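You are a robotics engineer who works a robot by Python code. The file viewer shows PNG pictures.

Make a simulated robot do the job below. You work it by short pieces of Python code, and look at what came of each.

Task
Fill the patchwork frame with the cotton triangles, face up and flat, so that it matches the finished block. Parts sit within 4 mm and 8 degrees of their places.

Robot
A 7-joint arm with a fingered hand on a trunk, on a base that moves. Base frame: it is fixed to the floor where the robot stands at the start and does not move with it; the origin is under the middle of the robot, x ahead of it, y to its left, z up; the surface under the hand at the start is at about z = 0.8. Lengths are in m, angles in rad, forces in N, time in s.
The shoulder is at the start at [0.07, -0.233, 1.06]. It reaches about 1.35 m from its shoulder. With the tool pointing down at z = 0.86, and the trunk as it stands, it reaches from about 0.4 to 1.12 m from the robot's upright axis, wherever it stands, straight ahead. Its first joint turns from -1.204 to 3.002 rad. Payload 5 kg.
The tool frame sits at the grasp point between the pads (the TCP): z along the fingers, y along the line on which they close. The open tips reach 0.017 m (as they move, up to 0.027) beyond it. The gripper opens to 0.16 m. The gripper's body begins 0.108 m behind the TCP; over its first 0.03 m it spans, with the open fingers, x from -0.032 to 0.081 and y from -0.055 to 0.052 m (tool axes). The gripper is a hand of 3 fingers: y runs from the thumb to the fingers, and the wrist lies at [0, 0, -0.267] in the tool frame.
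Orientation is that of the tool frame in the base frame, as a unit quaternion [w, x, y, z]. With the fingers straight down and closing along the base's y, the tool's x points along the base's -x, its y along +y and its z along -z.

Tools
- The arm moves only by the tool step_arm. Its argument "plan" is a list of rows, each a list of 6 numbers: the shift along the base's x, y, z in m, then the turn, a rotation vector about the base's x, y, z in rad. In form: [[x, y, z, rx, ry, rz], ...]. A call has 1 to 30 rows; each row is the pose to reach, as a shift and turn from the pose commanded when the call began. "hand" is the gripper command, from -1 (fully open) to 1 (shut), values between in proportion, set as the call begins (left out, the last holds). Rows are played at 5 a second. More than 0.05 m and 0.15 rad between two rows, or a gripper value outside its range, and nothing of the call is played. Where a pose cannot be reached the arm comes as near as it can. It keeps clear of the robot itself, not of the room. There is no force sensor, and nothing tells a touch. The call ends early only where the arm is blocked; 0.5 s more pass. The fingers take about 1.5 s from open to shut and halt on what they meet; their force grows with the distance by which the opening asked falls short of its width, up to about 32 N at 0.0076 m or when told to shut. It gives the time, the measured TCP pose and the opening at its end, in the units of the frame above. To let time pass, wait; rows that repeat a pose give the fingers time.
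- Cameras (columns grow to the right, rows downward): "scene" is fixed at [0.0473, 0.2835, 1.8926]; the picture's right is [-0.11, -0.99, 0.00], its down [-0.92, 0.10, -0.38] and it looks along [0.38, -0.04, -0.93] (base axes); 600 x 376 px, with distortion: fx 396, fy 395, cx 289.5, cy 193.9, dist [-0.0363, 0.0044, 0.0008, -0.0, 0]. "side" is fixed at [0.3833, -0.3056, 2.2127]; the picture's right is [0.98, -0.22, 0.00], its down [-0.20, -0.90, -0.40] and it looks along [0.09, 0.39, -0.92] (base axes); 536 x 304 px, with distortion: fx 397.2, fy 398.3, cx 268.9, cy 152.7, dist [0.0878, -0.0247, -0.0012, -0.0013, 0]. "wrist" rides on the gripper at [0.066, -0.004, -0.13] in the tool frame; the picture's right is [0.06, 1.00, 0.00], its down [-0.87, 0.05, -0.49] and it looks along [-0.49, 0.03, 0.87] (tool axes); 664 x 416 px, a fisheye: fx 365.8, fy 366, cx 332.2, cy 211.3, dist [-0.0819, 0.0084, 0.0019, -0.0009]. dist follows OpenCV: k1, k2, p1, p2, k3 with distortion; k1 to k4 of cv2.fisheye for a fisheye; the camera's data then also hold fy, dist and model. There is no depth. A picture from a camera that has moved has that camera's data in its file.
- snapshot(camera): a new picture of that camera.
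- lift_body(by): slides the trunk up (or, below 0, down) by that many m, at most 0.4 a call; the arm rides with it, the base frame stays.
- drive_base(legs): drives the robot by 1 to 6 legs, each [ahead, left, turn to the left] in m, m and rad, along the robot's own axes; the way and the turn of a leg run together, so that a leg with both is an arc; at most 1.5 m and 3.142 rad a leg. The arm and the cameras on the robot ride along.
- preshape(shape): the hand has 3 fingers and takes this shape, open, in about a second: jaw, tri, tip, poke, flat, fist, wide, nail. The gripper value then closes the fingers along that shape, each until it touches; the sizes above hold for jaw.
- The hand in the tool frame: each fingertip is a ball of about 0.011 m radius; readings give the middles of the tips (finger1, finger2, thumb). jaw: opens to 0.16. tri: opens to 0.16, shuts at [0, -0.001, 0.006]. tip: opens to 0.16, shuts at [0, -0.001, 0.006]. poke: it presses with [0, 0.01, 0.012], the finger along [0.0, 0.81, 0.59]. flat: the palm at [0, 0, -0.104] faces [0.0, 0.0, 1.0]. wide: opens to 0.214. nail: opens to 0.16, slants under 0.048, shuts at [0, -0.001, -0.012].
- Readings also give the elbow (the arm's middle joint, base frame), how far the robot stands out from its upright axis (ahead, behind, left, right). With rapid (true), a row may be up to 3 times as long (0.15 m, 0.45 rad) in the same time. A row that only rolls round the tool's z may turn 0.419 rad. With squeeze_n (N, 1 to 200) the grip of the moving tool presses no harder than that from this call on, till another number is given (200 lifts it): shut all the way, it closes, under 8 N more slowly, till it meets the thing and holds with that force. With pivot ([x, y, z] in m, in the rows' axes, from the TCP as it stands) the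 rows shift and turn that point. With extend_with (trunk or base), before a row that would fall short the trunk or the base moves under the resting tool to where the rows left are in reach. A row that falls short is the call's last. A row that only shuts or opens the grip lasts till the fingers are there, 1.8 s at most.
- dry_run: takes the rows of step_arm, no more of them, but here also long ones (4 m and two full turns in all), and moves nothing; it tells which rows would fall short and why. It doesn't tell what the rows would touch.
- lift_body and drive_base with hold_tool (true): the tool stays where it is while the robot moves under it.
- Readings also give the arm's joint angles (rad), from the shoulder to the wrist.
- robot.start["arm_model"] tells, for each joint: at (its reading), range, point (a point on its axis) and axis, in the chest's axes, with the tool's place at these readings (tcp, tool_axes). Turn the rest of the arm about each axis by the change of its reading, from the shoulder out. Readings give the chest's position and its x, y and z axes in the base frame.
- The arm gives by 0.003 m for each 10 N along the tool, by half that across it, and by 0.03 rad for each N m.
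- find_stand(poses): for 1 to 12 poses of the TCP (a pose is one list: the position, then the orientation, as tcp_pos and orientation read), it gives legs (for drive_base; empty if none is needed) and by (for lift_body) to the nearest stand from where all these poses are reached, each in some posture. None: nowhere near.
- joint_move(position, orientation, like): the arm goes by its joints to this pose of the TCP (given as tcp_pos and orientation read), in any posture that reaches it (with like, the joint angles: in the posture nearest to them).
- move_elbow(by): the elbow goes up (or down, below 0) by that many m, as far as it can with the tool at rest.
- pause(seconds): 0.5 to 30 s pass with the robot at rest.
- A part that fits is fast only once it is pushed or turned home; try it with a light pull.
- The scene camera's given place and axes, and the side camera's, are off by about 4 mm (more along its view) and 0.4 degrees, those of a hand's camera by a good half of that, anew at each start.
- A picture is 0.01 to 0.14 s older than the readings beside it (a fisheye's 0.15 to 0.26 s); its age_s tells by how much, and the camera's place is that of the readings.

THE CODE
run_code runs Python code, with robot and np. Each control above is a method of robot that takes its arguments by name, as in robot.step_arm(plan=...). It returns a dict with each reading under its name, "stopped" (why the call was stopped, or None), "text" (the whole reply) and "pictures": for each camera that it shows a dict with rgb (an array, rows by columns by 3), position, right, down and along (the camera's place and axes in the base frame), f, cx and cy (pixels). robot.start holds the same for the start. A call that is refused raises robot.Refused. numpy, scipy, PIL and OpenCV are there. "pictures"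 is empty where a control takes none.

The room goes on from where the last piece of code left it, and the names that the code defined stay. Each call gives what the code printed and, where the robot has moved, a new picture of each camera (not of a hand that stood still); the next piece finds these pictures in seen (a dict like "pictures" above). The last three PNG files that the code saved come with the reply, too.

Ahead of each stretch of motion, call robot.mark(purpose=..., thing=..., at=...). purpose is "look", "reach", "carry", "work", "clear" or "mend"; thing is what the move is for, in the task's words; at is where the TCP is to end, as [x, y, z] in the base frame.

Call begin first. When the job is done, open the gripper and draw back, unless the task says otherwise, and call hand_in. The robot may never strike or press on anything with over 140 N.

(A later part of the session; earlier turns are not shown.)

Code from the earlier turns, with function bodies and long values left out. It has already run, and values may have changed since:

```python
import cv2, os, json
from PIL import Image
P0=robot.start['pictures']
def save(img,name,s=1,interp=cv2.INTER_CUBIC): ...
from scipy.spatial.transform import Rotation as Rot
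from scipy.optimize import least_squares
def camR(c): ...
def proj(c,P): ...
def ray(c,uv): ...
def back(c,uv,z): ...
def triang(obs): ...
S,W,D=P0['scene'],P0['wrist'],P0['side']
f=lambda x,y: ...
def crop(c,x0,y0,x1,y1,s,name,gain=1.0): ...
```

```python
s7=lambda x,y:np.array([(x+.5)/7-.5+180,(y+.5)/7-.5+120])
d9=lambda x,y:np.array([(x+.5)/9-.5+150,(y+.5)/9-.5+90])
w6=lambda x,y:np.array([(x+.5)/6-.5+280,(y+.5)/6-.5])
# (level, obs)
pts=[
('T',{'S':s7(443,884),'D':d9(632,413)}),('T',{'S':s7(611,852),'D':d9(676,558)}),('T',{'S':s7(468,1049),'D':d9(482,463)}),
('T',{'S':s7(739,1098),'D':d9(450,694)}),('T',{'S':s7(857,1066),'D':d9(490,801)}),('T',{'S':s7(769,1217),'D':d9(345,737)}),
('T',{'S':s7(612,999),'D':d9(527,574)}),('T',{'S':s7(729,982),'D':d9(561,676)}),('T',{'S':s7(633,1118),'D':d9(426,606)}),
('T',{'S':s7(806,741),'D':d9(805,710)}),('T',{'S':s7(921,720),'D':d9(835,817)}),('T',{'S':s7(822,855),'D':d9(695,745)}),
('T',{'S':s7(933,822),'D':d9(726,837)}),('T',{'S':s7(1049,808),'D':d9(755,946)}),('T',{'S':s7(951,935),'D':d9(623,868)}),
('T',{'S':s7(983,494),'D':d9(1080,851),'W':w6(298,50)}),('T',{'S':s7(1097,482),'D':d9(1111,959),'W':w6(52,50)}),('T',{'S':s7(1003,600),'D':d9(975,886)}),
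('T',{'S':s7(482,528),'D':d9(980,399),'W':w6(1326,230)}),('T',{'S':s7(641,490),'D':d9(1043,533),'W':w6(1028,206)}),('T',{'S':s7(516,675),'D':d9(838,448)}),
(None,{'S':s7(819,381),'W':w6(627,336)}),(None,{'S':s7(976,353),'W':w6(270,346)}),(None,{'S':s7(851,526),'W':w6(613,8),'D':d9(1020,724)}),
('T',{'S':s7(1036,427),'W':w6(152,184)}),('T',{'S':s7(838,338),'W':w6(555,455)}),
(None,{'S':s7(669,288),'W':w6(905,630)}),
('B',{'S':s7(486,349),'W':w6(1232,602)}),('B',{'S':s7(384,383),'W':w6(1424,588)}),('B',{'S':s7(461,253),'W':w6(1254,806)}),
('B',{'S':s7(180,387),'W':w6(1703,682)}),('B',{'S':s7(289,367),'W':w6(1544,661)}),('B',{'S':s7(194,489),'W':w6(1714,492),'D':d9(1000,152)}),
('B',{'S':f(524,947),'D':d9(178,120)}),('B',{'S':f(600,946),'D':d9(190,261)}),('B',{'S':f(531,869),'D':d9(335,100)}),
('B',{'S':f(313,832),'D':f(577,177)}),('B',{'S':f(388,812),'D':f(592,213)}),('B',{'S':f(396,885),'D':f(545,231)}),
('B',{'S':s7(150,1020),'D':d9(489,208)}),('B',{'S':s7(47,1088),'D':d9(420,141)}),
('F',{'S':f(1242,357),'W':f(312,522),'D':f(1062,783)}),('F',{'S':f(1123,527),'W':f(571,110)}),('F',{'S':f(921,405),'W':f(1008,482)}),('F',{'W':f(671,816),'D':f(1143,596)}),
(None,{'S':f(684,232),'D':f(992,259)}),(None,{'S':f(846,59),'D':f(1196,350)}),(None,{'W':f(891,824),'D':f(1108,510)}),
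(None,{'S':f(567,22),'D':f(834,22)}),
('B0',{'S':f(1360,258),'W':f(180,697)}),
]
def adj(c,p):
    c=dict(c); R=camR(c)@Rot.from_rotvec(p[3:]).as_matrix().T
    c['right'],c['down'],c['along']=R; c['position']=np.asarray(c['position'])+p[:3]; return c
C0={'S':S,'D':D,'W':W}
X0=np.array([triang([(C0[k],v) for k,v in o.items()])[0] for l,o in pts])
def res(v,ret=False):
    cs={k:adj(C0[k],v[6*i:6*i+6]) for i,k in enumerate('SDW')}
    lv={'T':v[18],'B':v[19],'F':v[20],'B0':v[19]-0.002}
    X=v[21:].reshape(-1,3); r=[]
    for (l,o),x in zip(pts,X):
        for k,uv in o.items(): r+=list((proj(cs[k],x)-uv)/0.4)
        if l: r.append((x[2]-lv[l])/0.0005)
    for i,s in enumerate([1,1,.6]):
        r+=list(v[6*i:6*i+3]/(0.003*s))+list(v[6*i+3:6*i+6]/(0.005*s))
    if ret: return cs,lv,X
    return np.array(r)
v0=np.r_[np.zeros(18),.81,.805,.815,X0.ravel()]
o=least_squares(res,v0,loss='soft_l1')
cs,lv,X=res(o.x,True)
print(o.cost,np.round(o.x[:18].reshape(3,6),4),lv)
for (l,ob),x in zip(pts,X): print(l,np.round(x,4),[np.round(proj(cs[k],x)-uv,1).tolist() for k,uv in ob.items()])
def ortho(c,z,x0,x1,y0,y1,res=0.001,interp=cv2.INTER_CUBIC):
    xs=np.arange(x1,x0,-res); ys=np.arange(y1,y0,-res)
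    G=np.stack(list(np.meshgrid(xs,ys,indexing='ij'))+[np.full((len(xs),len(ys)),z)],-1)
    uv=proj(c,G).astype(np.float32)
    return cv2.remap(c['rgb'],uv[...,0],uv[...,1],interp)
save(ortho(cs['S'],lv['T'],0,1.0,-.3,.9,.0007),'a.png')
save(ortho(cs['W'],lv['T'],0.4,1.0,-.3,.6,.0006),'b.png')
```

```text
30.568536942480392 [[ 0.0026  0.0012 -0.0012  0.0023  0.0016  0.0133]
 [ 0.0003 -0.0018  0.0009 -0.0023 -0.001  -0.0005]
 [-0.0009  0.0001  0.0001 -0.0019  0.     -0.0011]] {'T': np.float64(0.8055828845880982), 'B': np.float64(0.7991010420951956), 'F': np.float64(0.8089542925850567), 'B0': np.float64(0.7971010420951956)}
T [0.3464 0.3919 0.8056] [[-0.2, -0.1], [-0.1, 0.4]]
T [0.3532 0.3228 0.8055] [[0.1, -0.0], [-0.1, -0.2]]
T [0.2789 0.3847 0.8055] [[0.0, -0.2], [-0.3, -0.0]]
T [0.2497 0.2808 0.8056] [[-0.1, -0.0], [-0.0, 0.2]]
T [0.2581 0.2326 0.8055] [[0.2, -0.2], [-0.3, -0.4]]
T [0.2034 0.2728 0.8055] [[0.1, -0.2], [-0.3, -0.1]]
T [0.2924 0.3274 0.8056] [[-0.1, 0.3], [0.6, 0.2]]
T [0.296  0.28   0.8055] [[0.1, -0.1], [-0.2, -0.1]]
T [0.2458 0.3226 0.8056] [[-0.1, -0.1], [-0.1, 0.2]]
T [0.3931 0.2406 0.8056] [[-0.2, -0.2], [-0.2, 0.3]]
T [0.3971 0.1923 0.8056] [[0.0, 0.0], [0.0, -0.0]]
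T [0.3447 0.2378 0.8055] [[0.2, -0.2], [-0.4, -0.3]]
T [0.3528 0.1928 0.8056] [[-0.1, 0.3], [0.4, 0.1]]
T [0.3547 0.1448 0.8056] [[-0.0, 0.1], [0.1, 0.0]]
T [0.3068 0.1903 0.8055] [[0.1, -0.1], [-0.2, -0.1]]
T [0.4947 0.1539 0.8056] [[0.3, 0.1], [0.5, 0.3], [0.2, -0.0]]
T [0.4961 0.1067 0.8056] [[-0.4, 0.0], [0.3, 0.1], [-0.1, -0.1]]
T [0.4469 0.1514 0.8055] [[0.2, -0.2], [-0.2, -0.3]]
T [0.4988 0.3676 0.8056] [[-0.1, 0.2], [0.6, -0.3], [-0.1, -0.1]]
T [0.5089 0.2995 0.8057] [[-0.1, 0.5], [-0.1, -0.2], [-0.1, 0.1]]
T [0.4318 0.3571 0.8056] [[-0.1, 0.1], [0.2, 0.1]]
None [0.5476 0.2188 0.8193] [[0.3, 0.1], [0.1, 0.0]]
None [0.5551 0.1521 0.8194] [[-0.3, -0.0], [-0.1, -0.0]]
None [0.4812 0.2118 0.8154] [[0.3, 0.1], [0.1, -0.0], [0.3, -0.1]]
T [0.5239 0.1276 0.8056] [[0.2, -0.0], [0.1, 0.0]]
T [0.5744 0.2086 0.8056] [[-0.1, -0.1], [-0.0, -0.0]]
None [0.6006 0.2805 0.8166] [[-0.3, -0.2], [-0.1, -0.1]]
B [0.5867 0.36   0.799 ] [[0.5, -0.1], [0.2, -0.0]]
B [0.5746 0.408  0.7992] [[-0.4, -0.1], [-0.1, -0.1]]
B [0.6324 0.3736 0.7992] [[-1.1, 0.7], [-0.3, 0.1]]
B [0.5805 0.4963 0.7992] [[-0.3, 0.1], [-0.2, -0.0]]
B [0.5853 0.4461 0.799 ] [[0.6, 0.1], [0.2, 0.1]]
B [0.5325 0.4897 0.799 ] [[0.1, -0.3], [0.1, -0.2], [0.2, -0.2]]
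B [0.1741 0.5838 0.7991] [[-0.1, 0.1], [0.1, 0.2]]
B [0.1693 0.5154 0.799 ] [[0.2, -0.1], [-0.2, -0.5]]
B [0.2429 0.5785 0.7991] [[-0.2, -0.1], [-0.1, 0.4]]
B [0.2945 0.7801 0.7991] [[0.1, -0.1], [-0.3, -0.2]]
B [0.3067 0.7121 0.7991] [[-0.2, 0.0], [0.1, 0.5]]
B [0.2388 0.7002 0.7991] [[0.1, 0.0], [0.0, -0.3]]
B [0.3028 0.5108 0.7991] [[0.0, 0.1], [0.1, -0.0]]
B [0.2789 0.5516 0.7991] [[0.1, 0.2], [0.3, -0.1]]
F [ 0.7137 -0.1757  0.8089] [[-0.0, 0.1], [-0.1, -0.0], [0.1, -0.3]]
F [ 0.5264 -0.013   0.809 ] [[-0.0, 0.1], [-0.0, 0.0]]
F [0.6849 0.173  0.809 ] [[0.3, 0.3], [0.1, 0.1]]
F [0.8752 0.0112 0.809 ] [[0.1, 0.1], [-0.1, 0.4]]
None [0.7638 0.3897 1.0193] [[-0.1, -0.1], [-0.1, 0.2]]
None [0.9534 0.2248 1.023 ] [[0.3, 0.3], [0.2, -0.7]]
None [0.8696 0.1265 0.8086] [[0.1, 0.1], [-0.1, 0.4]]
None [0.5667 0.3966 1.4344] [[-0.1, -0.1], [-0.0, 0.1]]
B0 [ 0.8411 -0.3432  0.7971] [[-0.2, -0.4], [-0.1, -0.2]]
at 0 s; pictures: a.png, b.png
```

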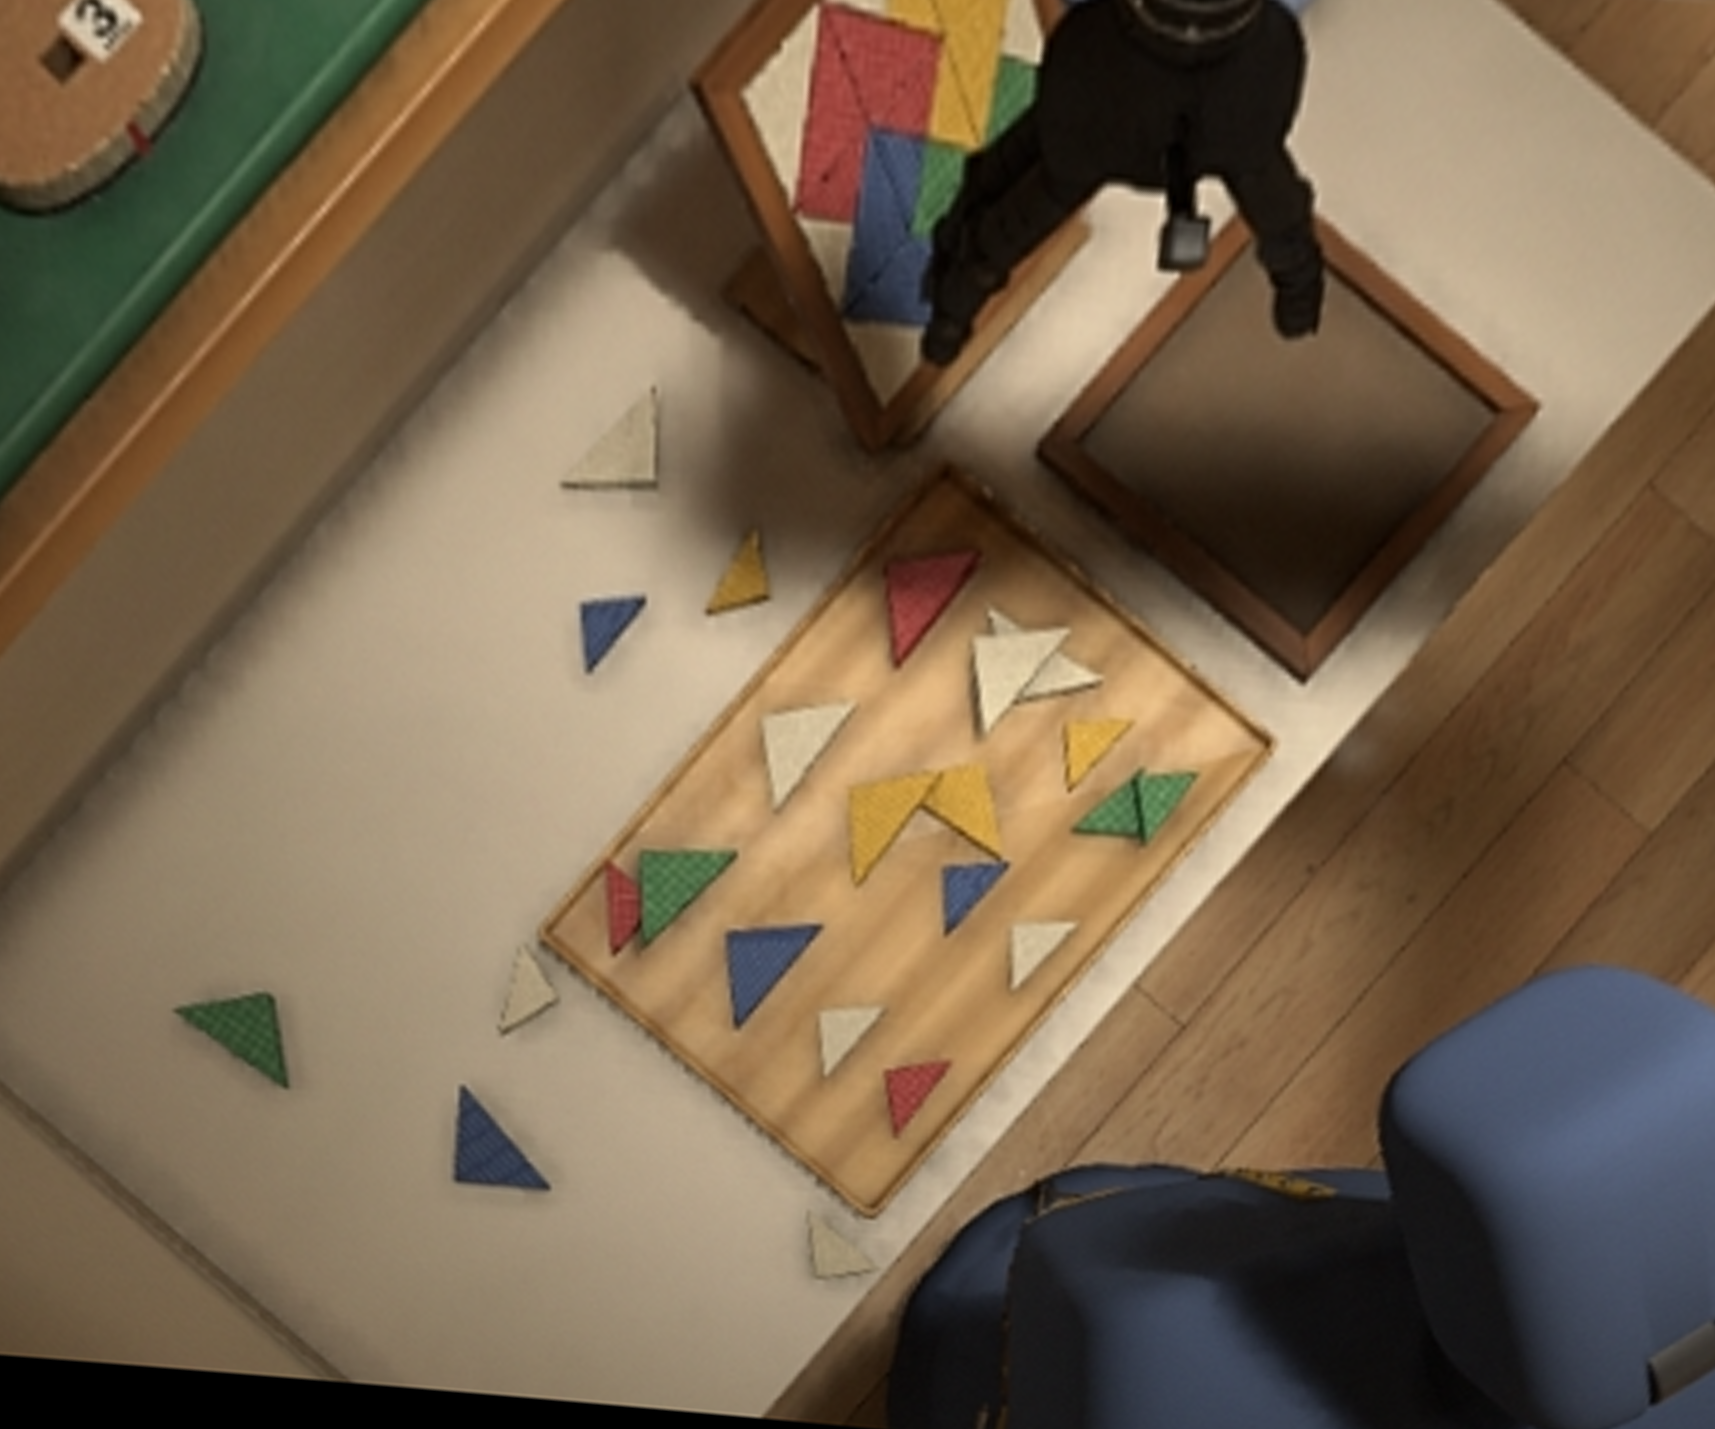

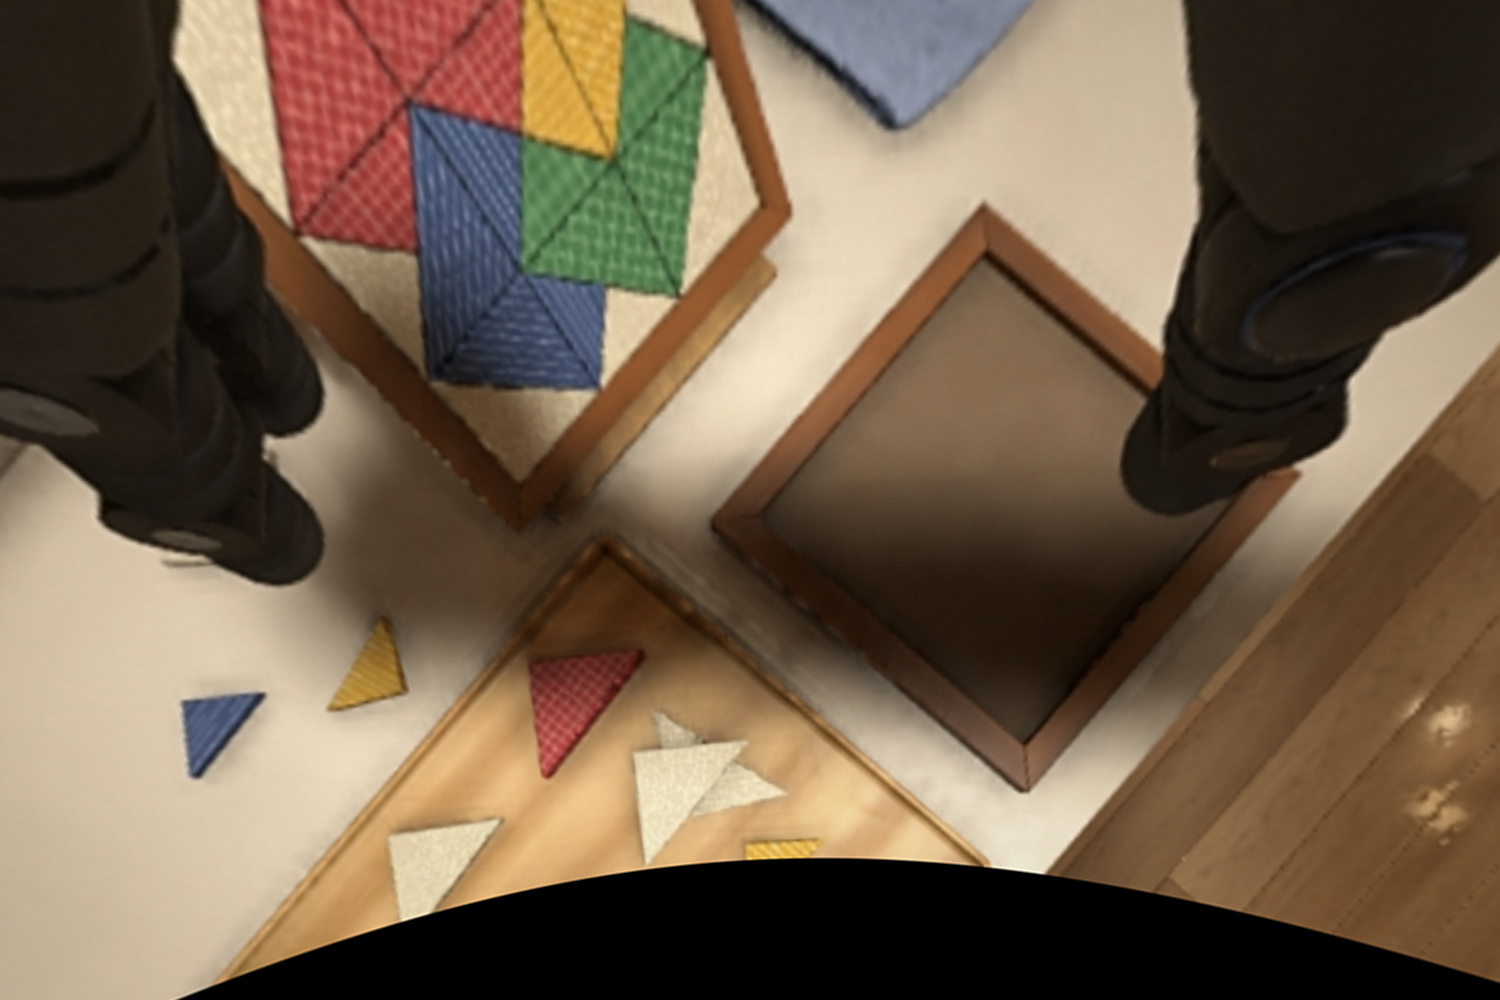

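```python
TL=np.array([0.7638,0.3897,1.0193]);TR=np.array([0.9534,0.2248,1.023]);BR=np.array([0.8696,0.1265,0.8086]);BL=TL+BR-TR
n=700;a,b=np.meshgrid(np.linspace(-.05,1.05,n),np.linspace(-.05,1.05,n))
G=TL+a[...,None]*(TR-TL)+b[...,None]*(BL-TL)
ims=[]
for k in 'WD':
    uv=proj(cs[k],G).astype(np.float32); ims.append(cv2.remap(cs[k]['rgb'],uv[...,0],uv[...,1],cv2.INTER_CUBIC))
save(np.hstack(ims),'a.png')
ang=np.radians(-40.8);U=np.array([np.cos(ang),np.sin(ang),0]);V=np.array([-np.sin(ang),np.cos(ang),0])
uvz=lambda p:np.round([np.dot(p[:2],U[:2]),np.dot(p[:2],V[:2]),p[2]],4)
for nm,p in [('TL',TL),('TR',TR),('BL',BL),('BR',BR)]: print(nm,uvz(p))
for z in (1.38,1.42):
    print('shelf',[uvz(back(cs['S'],f(*q),z)) for q in [(0,810),(795,0)]],[uvz(back(cs['D'],f(*q),z)) for q in [(560,10),(1607,440)]])
print('wall corner',uvz(back(cs['S'],f(115,850),.797)),uvz(back(cs['S'],f(435,1127),.797)),'edge',uvz(back(cs['S'],f(780,1127),.797)),uvz(back(cs['S'],f(1360,258),.797)))
def Rdown(yaw):  # yaw = direction of tool y minus 90deg
    return Rot.from_euler('z',yaw)*Rot.from_quat([0,1,0,0])
def quat(R): q=R.as_quat(); return [float(q[3]),*map(float,q[:3])]
tests={'frameFR':(0.82,0.0),'frameNR':(0.71,-0.12),'frameNL':(0.57,0),'green':(0.28,0.73),'blue':(0.195,0.56),'wedge':(0.12,0.30),'redS':(0.237,0.262),'wbig':(0.68,0.46),'wS':(0.30,0.535)}
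for k,p in tests.items():
    r=robot.find_stand(poses=[[p[0],p[1],0.815]+quat(Rdown(0.8))]); print(k,r['text'])
r=robot.find_stand(poses=[[p[0],p[1],0.815]+quat(Rdown(0.8)) for p in tests.values()]);print(r)
```

```text
TL [0.3236 0.7941 1.0193]
TR [0.5748 0.7931 1.023 ]
BL [0.3243 0.6649 0.8049]
BR [0.5756 0.664  0.8086]
shelf [array([-0.2888,  0.6192,  1.38  ]), array([0.2983, 0.6219, 1.38  ])] [array([-0.0729,  0.6119,  1.38  ]), array([0.8424, 0.6265, 1.38  ])]
shelf [array([-0.2778,  0.5902,  1.42  ]), array([0.2634, 0.5926, 1.42  ])] [array([-0.0459,  0.5834,  1.42  ]), array([0.8255, 0.5973, 1.42  ])]
wall corner [-0.4088  0.9231  0.797 ] [-0.4053  0.5195  0.797 ] edge [-0.234   0.2825  0.797 ] [0.8599 0.2886 0.797 ]
frameFR legs: []
by: 0.0
frameNR legs: []
by: 0.0
frameNL legs: []
by: 0.0
green legs: [[0.0, 0.075, 0.0], [0.0, 0.0, 0.524]]
by: 0.0
blue legs: [[0.0, 0.0, 0.524]]
by: 0.0
wedge legs: []
by: -0.2
redS legs: []
by: 0.0
wbig legs: [[0.0, 0.075, 0.0]]
by: 0.0
wS legs: [[0.0, 0.0, 0.262]]
by: 0.0
{'stopped': None, 'text': 'legs: [[0.0, 0.075, 0.0], [0.0, 0.0, 0.524]]\nby: 0.3', 'legs': [[0.0, 0.075, 0.0], [0.0, 0.0, 0.524]], 'by': 0.3, 'pictures': {}}
at 0 s; pictures: scene, wrist, side, a.png
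```

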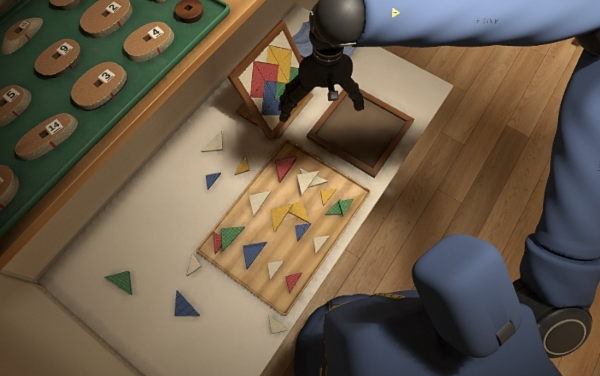

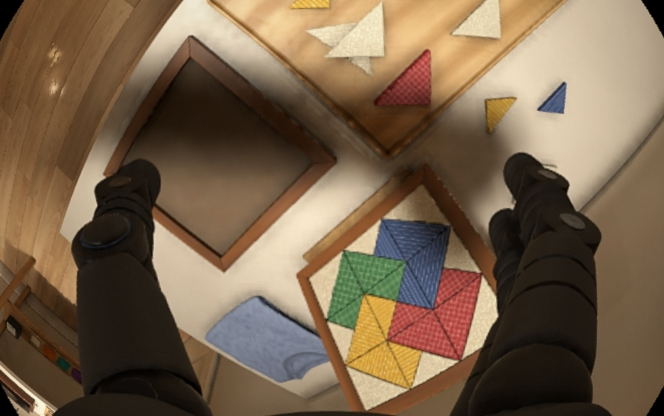

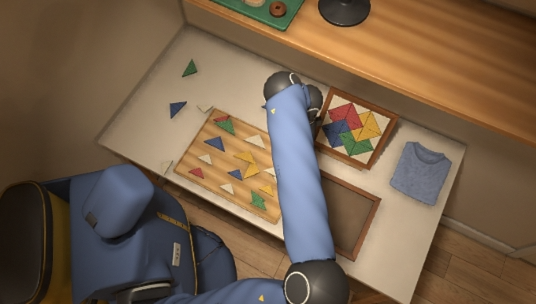

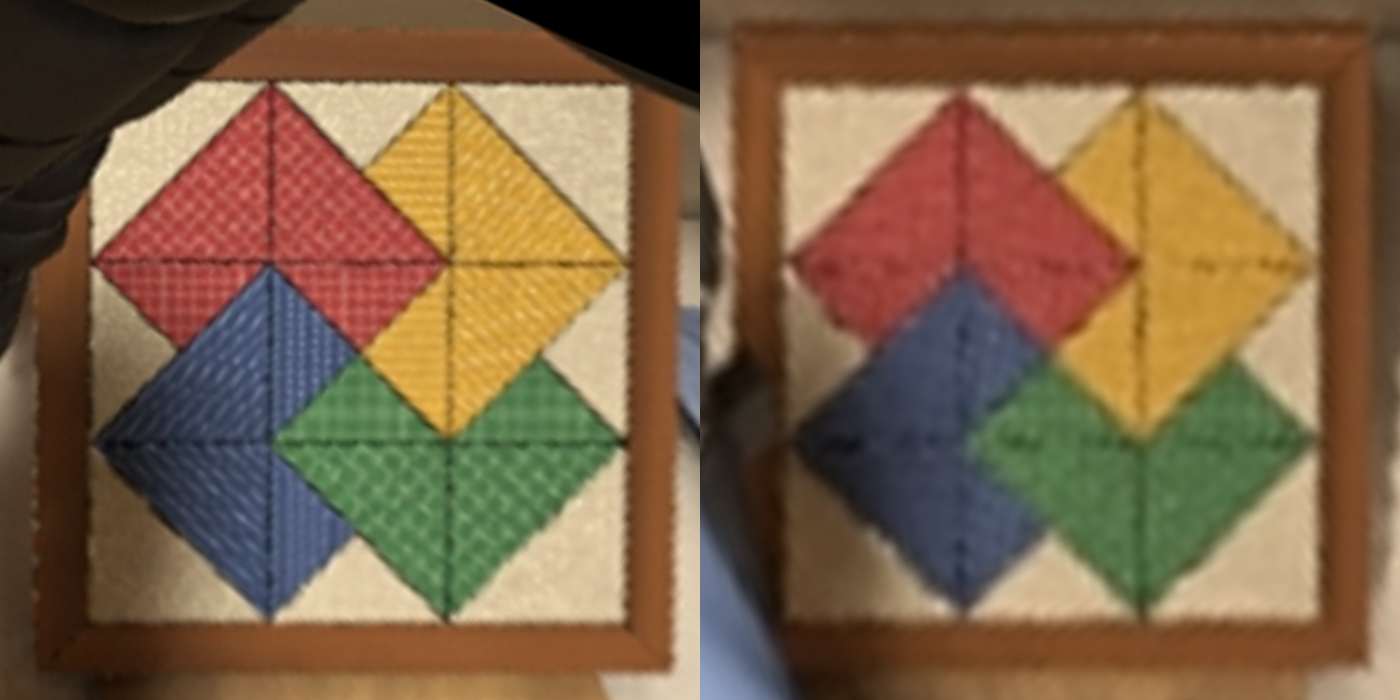

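```python
AM=robot.start['arm_model']
q0=np.array(AM['at']);QR=np.array(AM['range']);JP=np.array(AM['point']);JA=np.array(AM['axis']);JA/=np.linalg.norm(JA,axis=1)[:,None]
T0=np.array(AM['tcp']);TA=np.array(AM['tool_axes']).T
def rod(a,t):
    K=np.array([[0,-a[2],a[1]],[a[2],0,-a[0]],[-a[1],a[0],0]]);return np.eye(3)+np.sin(t)*K+(1-np.cos(t))*K@K
def fk(q):
    R=np.eye(3);t=np.zeros(3);ps=[];ax=[]
    for i in range(7):
        ps.append(R@JP[i]+t);ax.append(R@JA[i])
        Ri=rod(JA[i],q[i]-q0[i]); t=t+R@(JP[i]-Ri@JP[i]); R=R@Ri
    return R@T0+t,R@TA,np.array(ps),np.array(ax)
mid=QR.mean(1);half=(QR[:,1]-QR[:,0])/2
def ik(p,qi=None,it=60):
    q=(q0 if qi is None else qi).copy()
    for k in range(it):
        t,R,ps,ax=fk(q)
        e=np.r_[p-t,np.cross(R[:,2],[0,0,-1])[:2]]
        J=np.vstack([np.cross(ax,t-ps).T,ax.T[:2]])[:,:6]
        Ji=J.T@np.linalg.inv(J@J.T+1e-4*np.eye(5))
        g=-((q-mid)/half)[:6]**7*0.3
        dq=Ji@e+(np.eye(6)-Ji@J)@g
        q[:6]+=dq*min(1,0.3/(np.abs(dq).max()+1e-9)); q=np.clip(q,QR[:,0],QR[:,1])
    t,R,ps,ax=fk(q)
    return q,np.linalg.norm(p-t)+np.linalg.norm(np.cross(R[:,2],[0,0,-1])),ps
def to_chest(p,u0,v0,h,lift):
    b=u0*U+v0*V; Rz=rod(np.array([0,0,1.]),h)
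    return Rz.T@(np.array(p)-b)-np.array([0.004,0,1.06+lift]),b,Rz
import itertools
out=[]
for u0,v0,h,lift in itertools.product([0.0,0.12],[-0.05,-0.15],[0.6,0.86],[0,0.15,0.3]):
    ms=[];ev=[]
    for k,p in tests.items():
        pc,b,Rz=to_chest([*p,0.82],u0,v0,h,lift)
        q,e,ps=ik(pc,it=40)
        m=np.min(np.minimum(q-QR[:,0],QR[:,1]-q)[:6]) if e<2e-3 else -e
        el=Rz@(ps[3]+[0.004,0,1.06+lift])+b
        ms.append(m);ev.append(uvz(el))
    ev=np.array(ev)
    print(u0,v0,h,lift,np.round(ms,2),'elbow vmax',ev[:,1].max(),'z',ev[:,2].min(),ev[:,2].max())
```

```text
0.0 -0.05 0.6 0 [ 0.09 -0.06  0.11 -0.1   0.13  0.18  0.11  0.26  0.27] elbow vmax 0.4669 z 1.1932 1.3769
0.0 -0.05 0.6 0.15 [ 0.17  0.08  0.15 -0.09  0.1   0.19  0.15  0.27  0.25] elbow vmax 0.5049 z 1.2578 1.3763
0.0 -0.05 0.6 0.3 [ 0.26  0.24  0.24 -0.11  0.1   0.18  0.29  0.29  0.24] elbow vmax 0.5204 z 1.2896 1.3501
0.0 -0.05 0.86 0 [-0.24  0.22 -0.22  0.24  0.37  0.07 -0.02  0.21  0.35] elbow vmax 0.5222 z 1.1451 1.3757
0.0 -0.05 0.86 0.15 [0.02 0.08 0.01 0.24 0.34 0.11 0.03 0.24 0.33] elbow vmax 0.564 z 1.2315 1.378
0.0 -0.05 0.86 0.3 [0.24 0.32 0.18 0.23 0.31 0.25 0.18 0.28 0.31] elbow vmax 0.582 z 1.3156 1.3562
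0.0 -0.15 0.6 0 [ 0.13  0.06  0.17 -0.29  0.09  0.33  0.31  0.2   0.21] elbow vmax 0.3817 z 1.2319 1.3627
0.0 -0.15 0.6 0.15 [ 0.2   0.14  0.21 -0.25  0.07  0.26  0.35  0.23  0.2 ] elbow vmax 0.4099 z 1.2606 1.3692
0.0 -0.15 0.6 0.3 [ 0.27  0.25  0.26 -0.37  0.06  0.25  0.32  0.24  0.19] elbow vmax 0.4203 z 1.2513 1.3569
0.0 -0.15 0.86 0 [-0.03 -0.44 -0.03  0.11  0.33  0.23  0.18  0.19  0.32] elbow vmax 0.4249 z 1.0976 1.3593
0.0 -0.15 0.86 0.15 [ 0.1  -0.04  0.08  0.13  0.32  0.27  0.21  0.23  0.31] elbow vmax 0.4685 z 1.2133 1.3717
0.0 -0.15 0.86 0.3 [0.25 0.25 0.23 0.09 0.3  0.31 0.3  0.27 0.3 ] elbow vmax 0.4829 z 1.2948 1.3552
0.12 -0.05 0.6 0 [ 0.15  0.06  0.03 -0.37 -0.09  0.09  0.27  0.28  0.07] elbow vmax 0.468 z 1.2362 1.3722
0.12 -0.05 0.6 0.15 [ 0.2   0.14  0.07 -0.31 -0.1   0.    0.22  0.28  0.05] elbow vmax 0.5055 z 1.2752 1.3689
0.12 -0.05 0.6 0.3 [ 0.27  0.23  0.21 -0.3  -0.1   0.    0.21  0.28  0.04] elbow vmax 0.5208 z 1.2811 1.3418
0.12 -0.05 0.86 0 [-0.05 -0.44 -0.09 -0.01  0.18  0.28  0.16  0.25  0.34] elbow vmax 0.5142 z 1.0885 1.3694
0.12 -0.05 0.86 0.15 [ 0.08 -0.06 -0.05 -0.    0.16  0.19  0.19  0.27  0.33] elbow vmax 0.5618 z 1.2091 1.3755
0.12 -0.05 0.86 0.3 [ 0.24  0.25  0.1  -0.04  0.16  0.18  0.31  0.29  0.3 ] elbow vmax 0.5822 z 1.2922 1.3518
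0.12 -0.15 0.6 0 [ 0.17  0.13  0.24 -0.52 -0.16  0.13  0.32  0.22  0.  ] elbow vmax 0.3911 z 1.2266 1.3552
0.12 -0.15 0.6 0.15 [ 0.22  0.18  0.26 -0.44 -0.14  0.07  0.27  0.22 -0.01] elbow vmax 0.4152 z 1.2618 1.3642
0.12 -0.15 0.6 0.3 [ 0.28  0.26  0.27 -0.4  -0.15  0.06  0.26  0.22 -0.02] elbow vmax 0.4201 z 1.2219 1.3493
0.12 -0.15 0.86 0 [ 0.05 -0.17  0.12 -0.21  0.16  0.34  0.33  0.21  0.3 ] elbow vmax 0.436 z 1.1618 1.3566
0.12 -0.15 0.86 0.15 [ 0.14  0.04  0.15 -0.19  0.15  0.29  0.36  0.24  0.3 ] elbow vmax 0.464 z 1.2414 1.3677
0.12 -0.15 0.86 0.3 [ 0.25  0.23  0.24 -0.24  0.14  0.28  0.32  0.27  0.28] elbow vmax 0.4826 z 1.2788 1.3571
at 0 s; pictures: none, as the robot has not moved
```

```python
LOG=[]
def st(r):
    global last
    last=r; LOG.append(r)
    print('t',r.get('time_s'),'stopped',r['stopped'],'tcp',r['tcp_pos'],'q',r['orientation'],'open',r['opening'],'elbow uvz',uvz(np.array(r['elbow'])),'J',r['joint angles'])
    return r
robot.mark(purpose='reach',thing='cotton triangles on the tray',at=[0.588,0.163,1.104])
r=st(robot.lift_body(by=0.3,hold_tool=True))
print(r['text'])
if not r['stopped']:
    th=0.864; d=(-0.13*V-0.01*U)[:2]
    c_,s_=np.cos(-th/2),np.sin(-th/2)
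    al=(th/2)/np.sin(th/2)*np.array([[c_,-s_],[s_,c_]])@d
    r=st(robot.drive_base(legs=[[float(al[0]),float(al[1]),th]],hold_tool=True))
    print(r['text'])
```

```text
t 5.1 stopped None tcp [0.588, 0.163, 1.1036] q [-0.001, 0.0, 1.0, 0.002] open 0.1597 elbow uvz [0.61   0.1948 1.5816] J [1.993, 0.096, -1.806, 1.943, -1.237, 0.321, 1.85]
time_s: 5.1
tcp_pos: [0.588, 0.163, 1.1036]
orientation: [-0.001, 0.0, 1.0, 0.002]
opening: 0.1597
shape: jaw
fingertips: [[0.0158, 0.0898, 0.007], [-0.0142, 0.0904, 0.0061], [0.0002, -0.0917, 0.0049]]
joint angles: [1.993, 0.096, -1.806, 1.943, -1.237, 0.321, 1.85]
elbow: [0.5891, -0.2511, 1.5816]
trunk travel left (down, up): [-0.75, 0.19]
robot x, y, heading: [-0.0006, 0.0002, -0.004]
stands out: [0.68, 0.28, 0.28, 0.338]
chest position: [0.0068, -0.0016, 1.358]
chest axes: [[1.0, 0.0, -0.0045], [0.0, 1.0, 0.0013], [0.0045, -0.0013, 1.0]]
t 12.5 stopped None tcp [0.587, 0.1671, 1.1033] q [-0.002, -0.005, 1.0, 0.0] open 0.1598 elbow uvz [0.6702 0.2471 1.5182] J [2.108, 0.983, -2.03, 2.121, -1.419, 0.243, 1.948]
time_s: 12.5
tcp_pos: [0.587, 0.1671, 1.1033]
orientation: [-0.002, -0.005, 1.0, 0.0]
opening: 0.1598
shape: jaw
fingertips: [[0.0158, 0.0898, 0.007], [-0.0142, 0.0904, 0.0061], [0.0002, -0.0917, 0.0049]]
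joint angles: [2.108, 0.983, -2.03, 2.121, -1.419, 0.243, 1.948]
elbow: [0.6688, -0.2509, 1.5182]
trunk travel left (down, up): [-0.75, 0.19]
robot x, y, heading: [-0.0914, -0.0874, 0.863]
stands out: [0.73, 0.28, 0.28, 0.782]
chest position: [-0.084, -0.0915, 1.3589]
chest axes: [[0.6467, 0.7628, -0.0035], [-0.7627, 0.6467, 0.0049], [0.006, -0.0004, 1.0]]
at 12 s; pictures: scene, wrist, side
```

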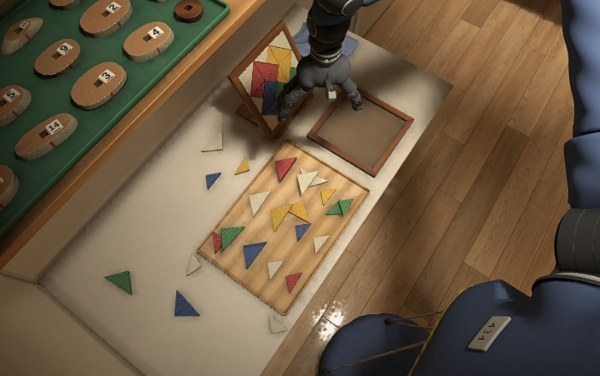

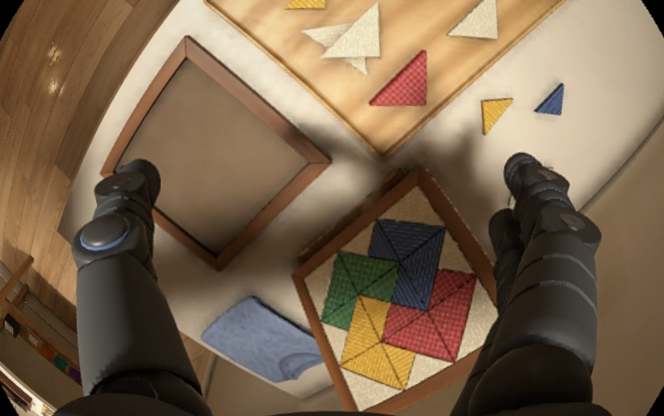

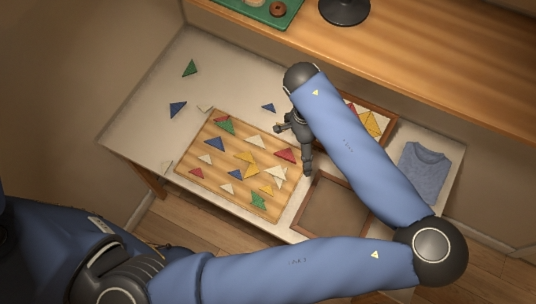

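```python
P1=dict(seen)
crop(P1['wrist'],90,25,340,280,6,'a.png',1.3)
crop(P1['wrist'],280,0,580,150,6,'b.png',1.05)
crop(P1['side'],240,95,400,260,8,'c.png',1.25)
```

```text
at 12 s; pictures: a.png, b.png, c.png
```

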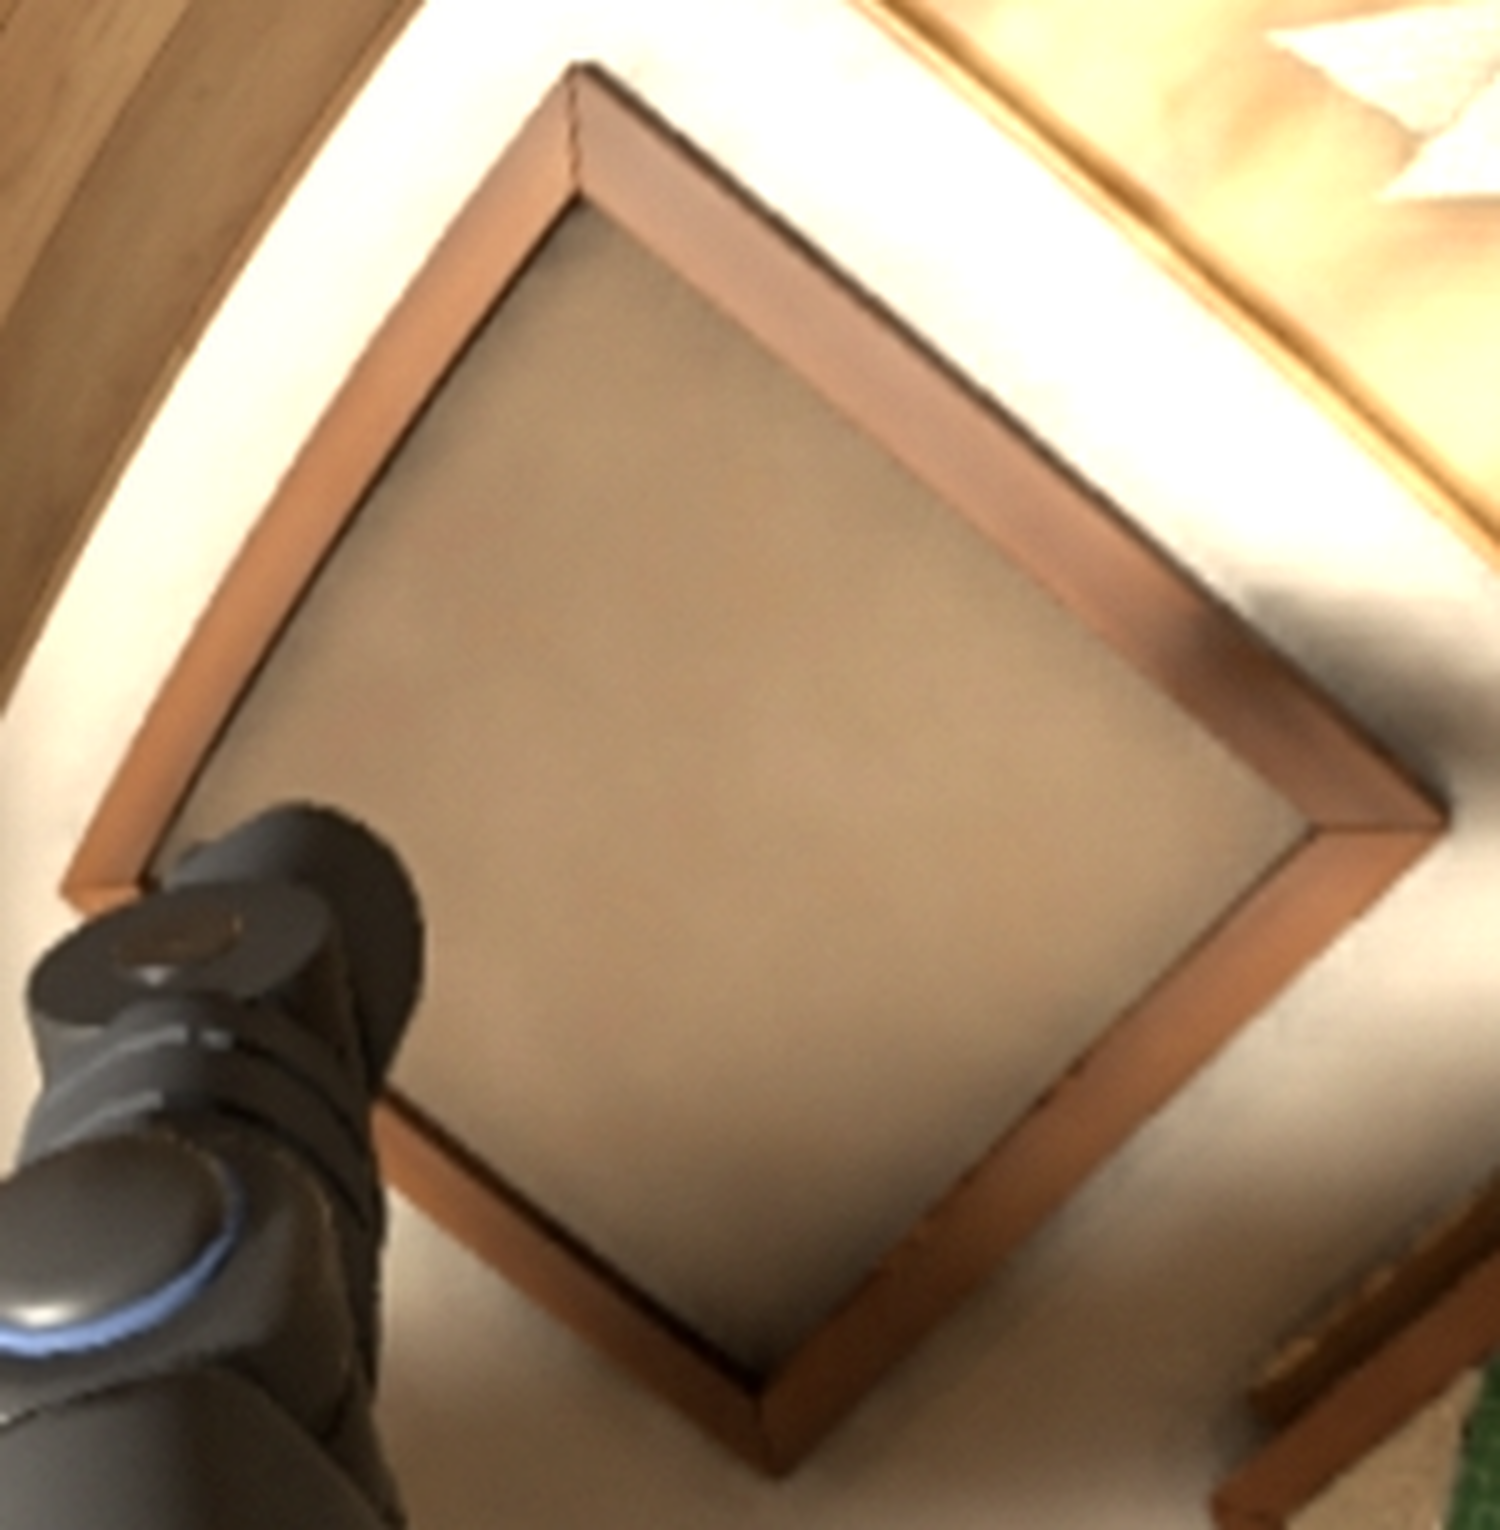

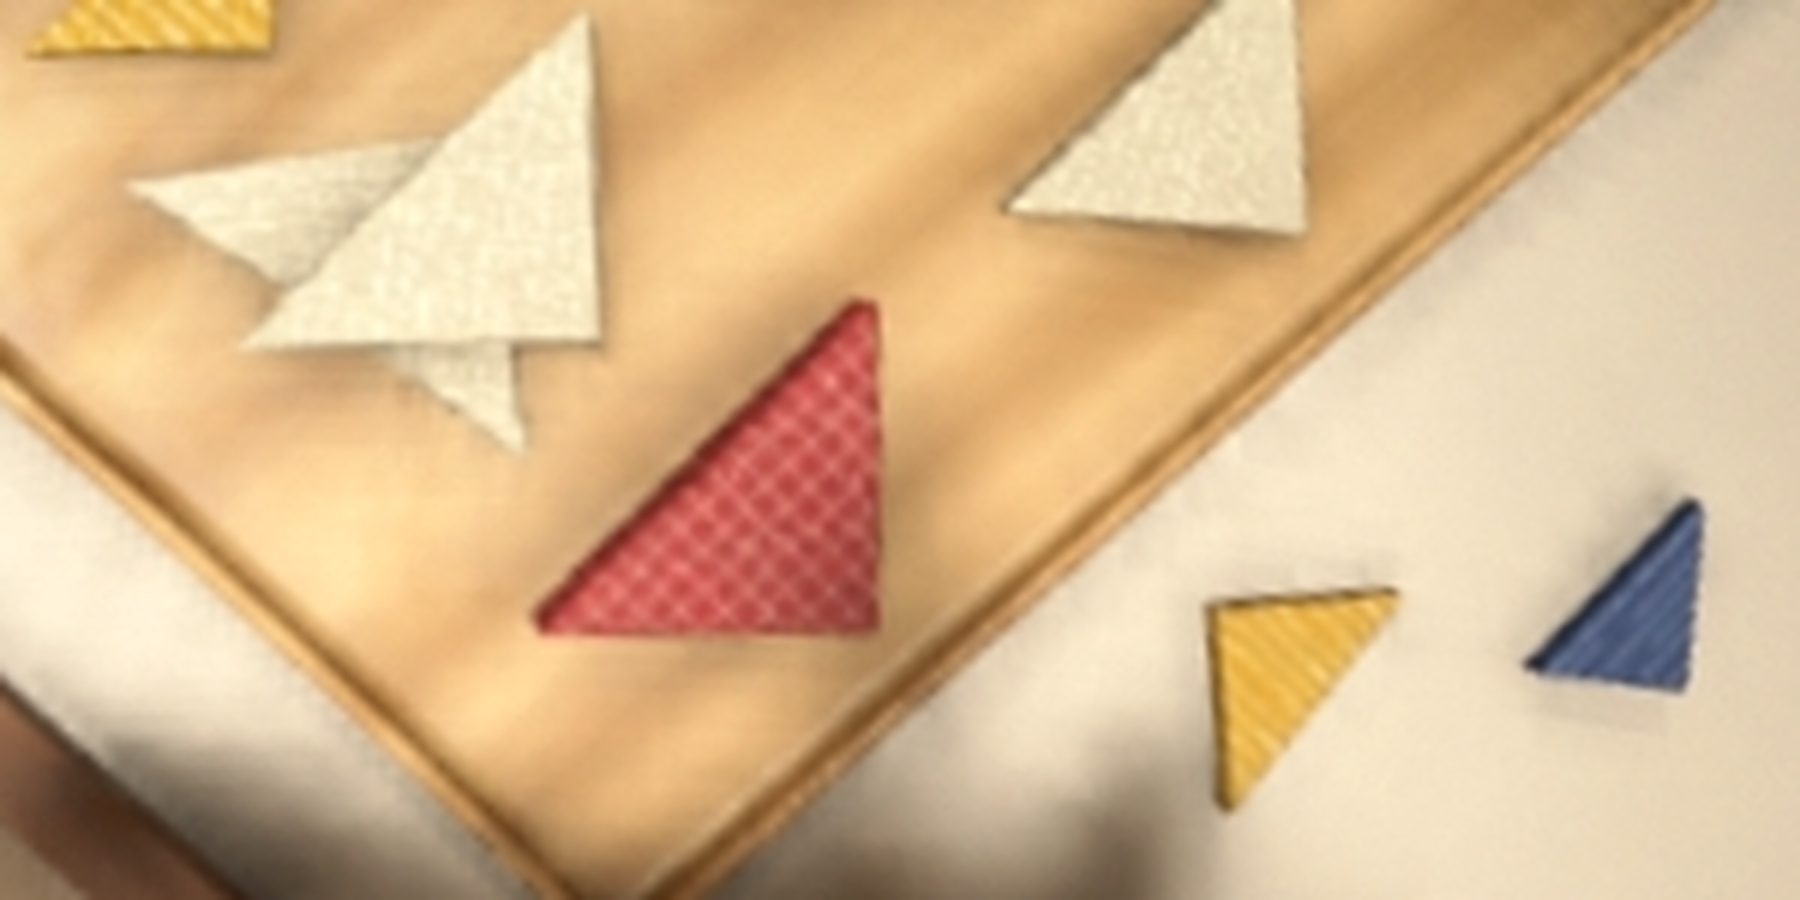

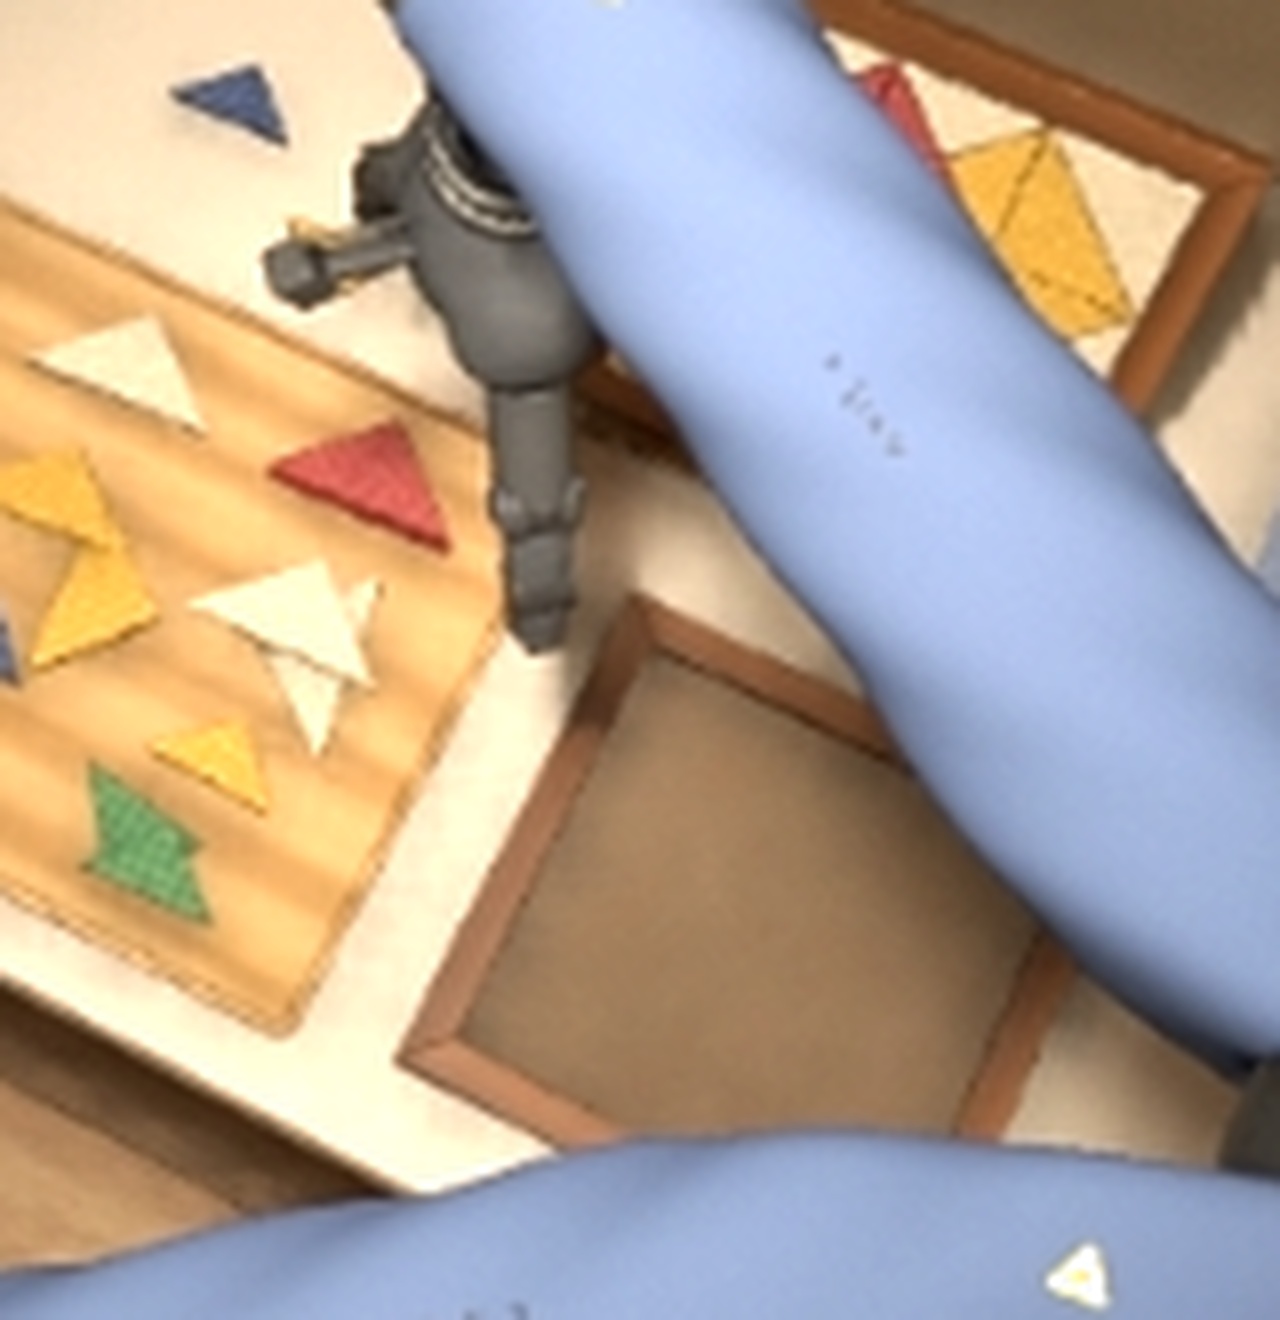

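```python
def Rq(q): return Rot.from_quat([q[1],q[2],q[3],q[0]])
def meas_yaw(r=None):
    r=r or last; y=Rq(r['orientation']).as_matrix()[:,1]; return np.arctan2(y[1],y[0])-np.pi/2
cmd={'p':np.array(last['tcp_pos']),'R':Rq(last['orientation']),'yaw':meas_yaw()}
PICS=[]
def rows_from(poses):
    return [[*map(float,p-cmd['p']),*map(float,(R*cmd['R'].inv()).as_rotvec())] for p,R in poses]
def play(poses,yaw=None,hand=None,quiet=False,**kw):
    assert len(poses)<=30,len(poses)
    if hand is not None: kw['hand']=float(hand)
    r=robot.step_arm(plan=rows_from(poses),**kw)
    cmd['p']=np.array(poses[-1][0],float);cmd['R']=poses[-1][1]
    if yaw is not None: cmd['yaw']=yaw
    st(r)
    if r['stopped']: print(r['text'])
    return r
def line(p,yaw,n=None,step=0.04,astep=0.13):
    p=np.array(p,float);p0=cmd['p'];y0=cmd['yaw']
    if n is None: n=int(max(1,np.ceil(np.linalg.norm(p-p0)/step),np.ceil(abs(yaw-y0)/astep)))
    return [(p0+(p-p0)*s,Rdown(y0+(yaw-y0)*s)) for s in np.arange(1,n+1)/n]
def snap(k='wrist'):
    c=robot.snapshot(camera=k)['pictures'][k]; c['r']=last; PICS.append((k,c)); return c
def hand_for(w): return 1-2*w/0.16
yaw=np.radians(-36.4);p=np.array([0.484,0.346,0.90])
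ps=line(p,yaw)
print(robot.dry_run(plan=rows_from(ps))['text'])
robot.mark(purpose='reach',thing='big white cotton triangle',at=p.tolist())
r=play(ps,yaw,hand=hand_for(0.09))
print(r['text'],r['pictures'].keys())
w=snap(); save(w['rgb'],'a.png',3)
```

```text
every row is in reach
fingertips at the last pose, as now bent (base frame): [[0.524, 0.427, 0.896], [0.548, 0.41, 0.896], [0.427, 0.272, 0.897]]
t 15.2 stopped None tcp [0.4806, 0.3481, 0.9035] q [0.002, 0.31, 0.951, 0.0] open 0.0901 elbow uvz [0.4979 0.4282 1.4297] J [1.747, 0.586, -2.028, 1.915, -1.189, 0.012, 2.798]
time_s: 15.2
tcp_pos: [0.4806, 0.3481, 0.9035]
orientation: [0.002, 0.31, 0.951, 0.0]
opening: 0.0901
shape: jaw
fingertips: [[0.0146, 0.0558, 0.0074], [-0.015, 0.0552, 0.0062], [-0.0001, -0.0575, 0.0054]]
joint angles: [1.747, 0.586, -2.028, 1.915, -1.189, 0.012, 2.798]
elbow: [0.6567, -0.0012, 1.4297]
joints allow a turn about the tool's z of: [0.175, -5.934]
trunk travel left (down, up): [-0.75, 0.19]
robot x, y, heading: [-0.0914, -0.0874, 0.863]
stands out: [0.795, 0.28, 0.28, 0.614]
chest position: [-0.0828, -0.0895, 1.3587]
chest axes: [[0.6467, 0.7627, -0.0048], [-0.7627, 0.6468, 0.0035], [0.0058, 0.0014, 1.0]] dict_keys([])
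at 15 s; pictures: scene, wrist, side, a.png
```

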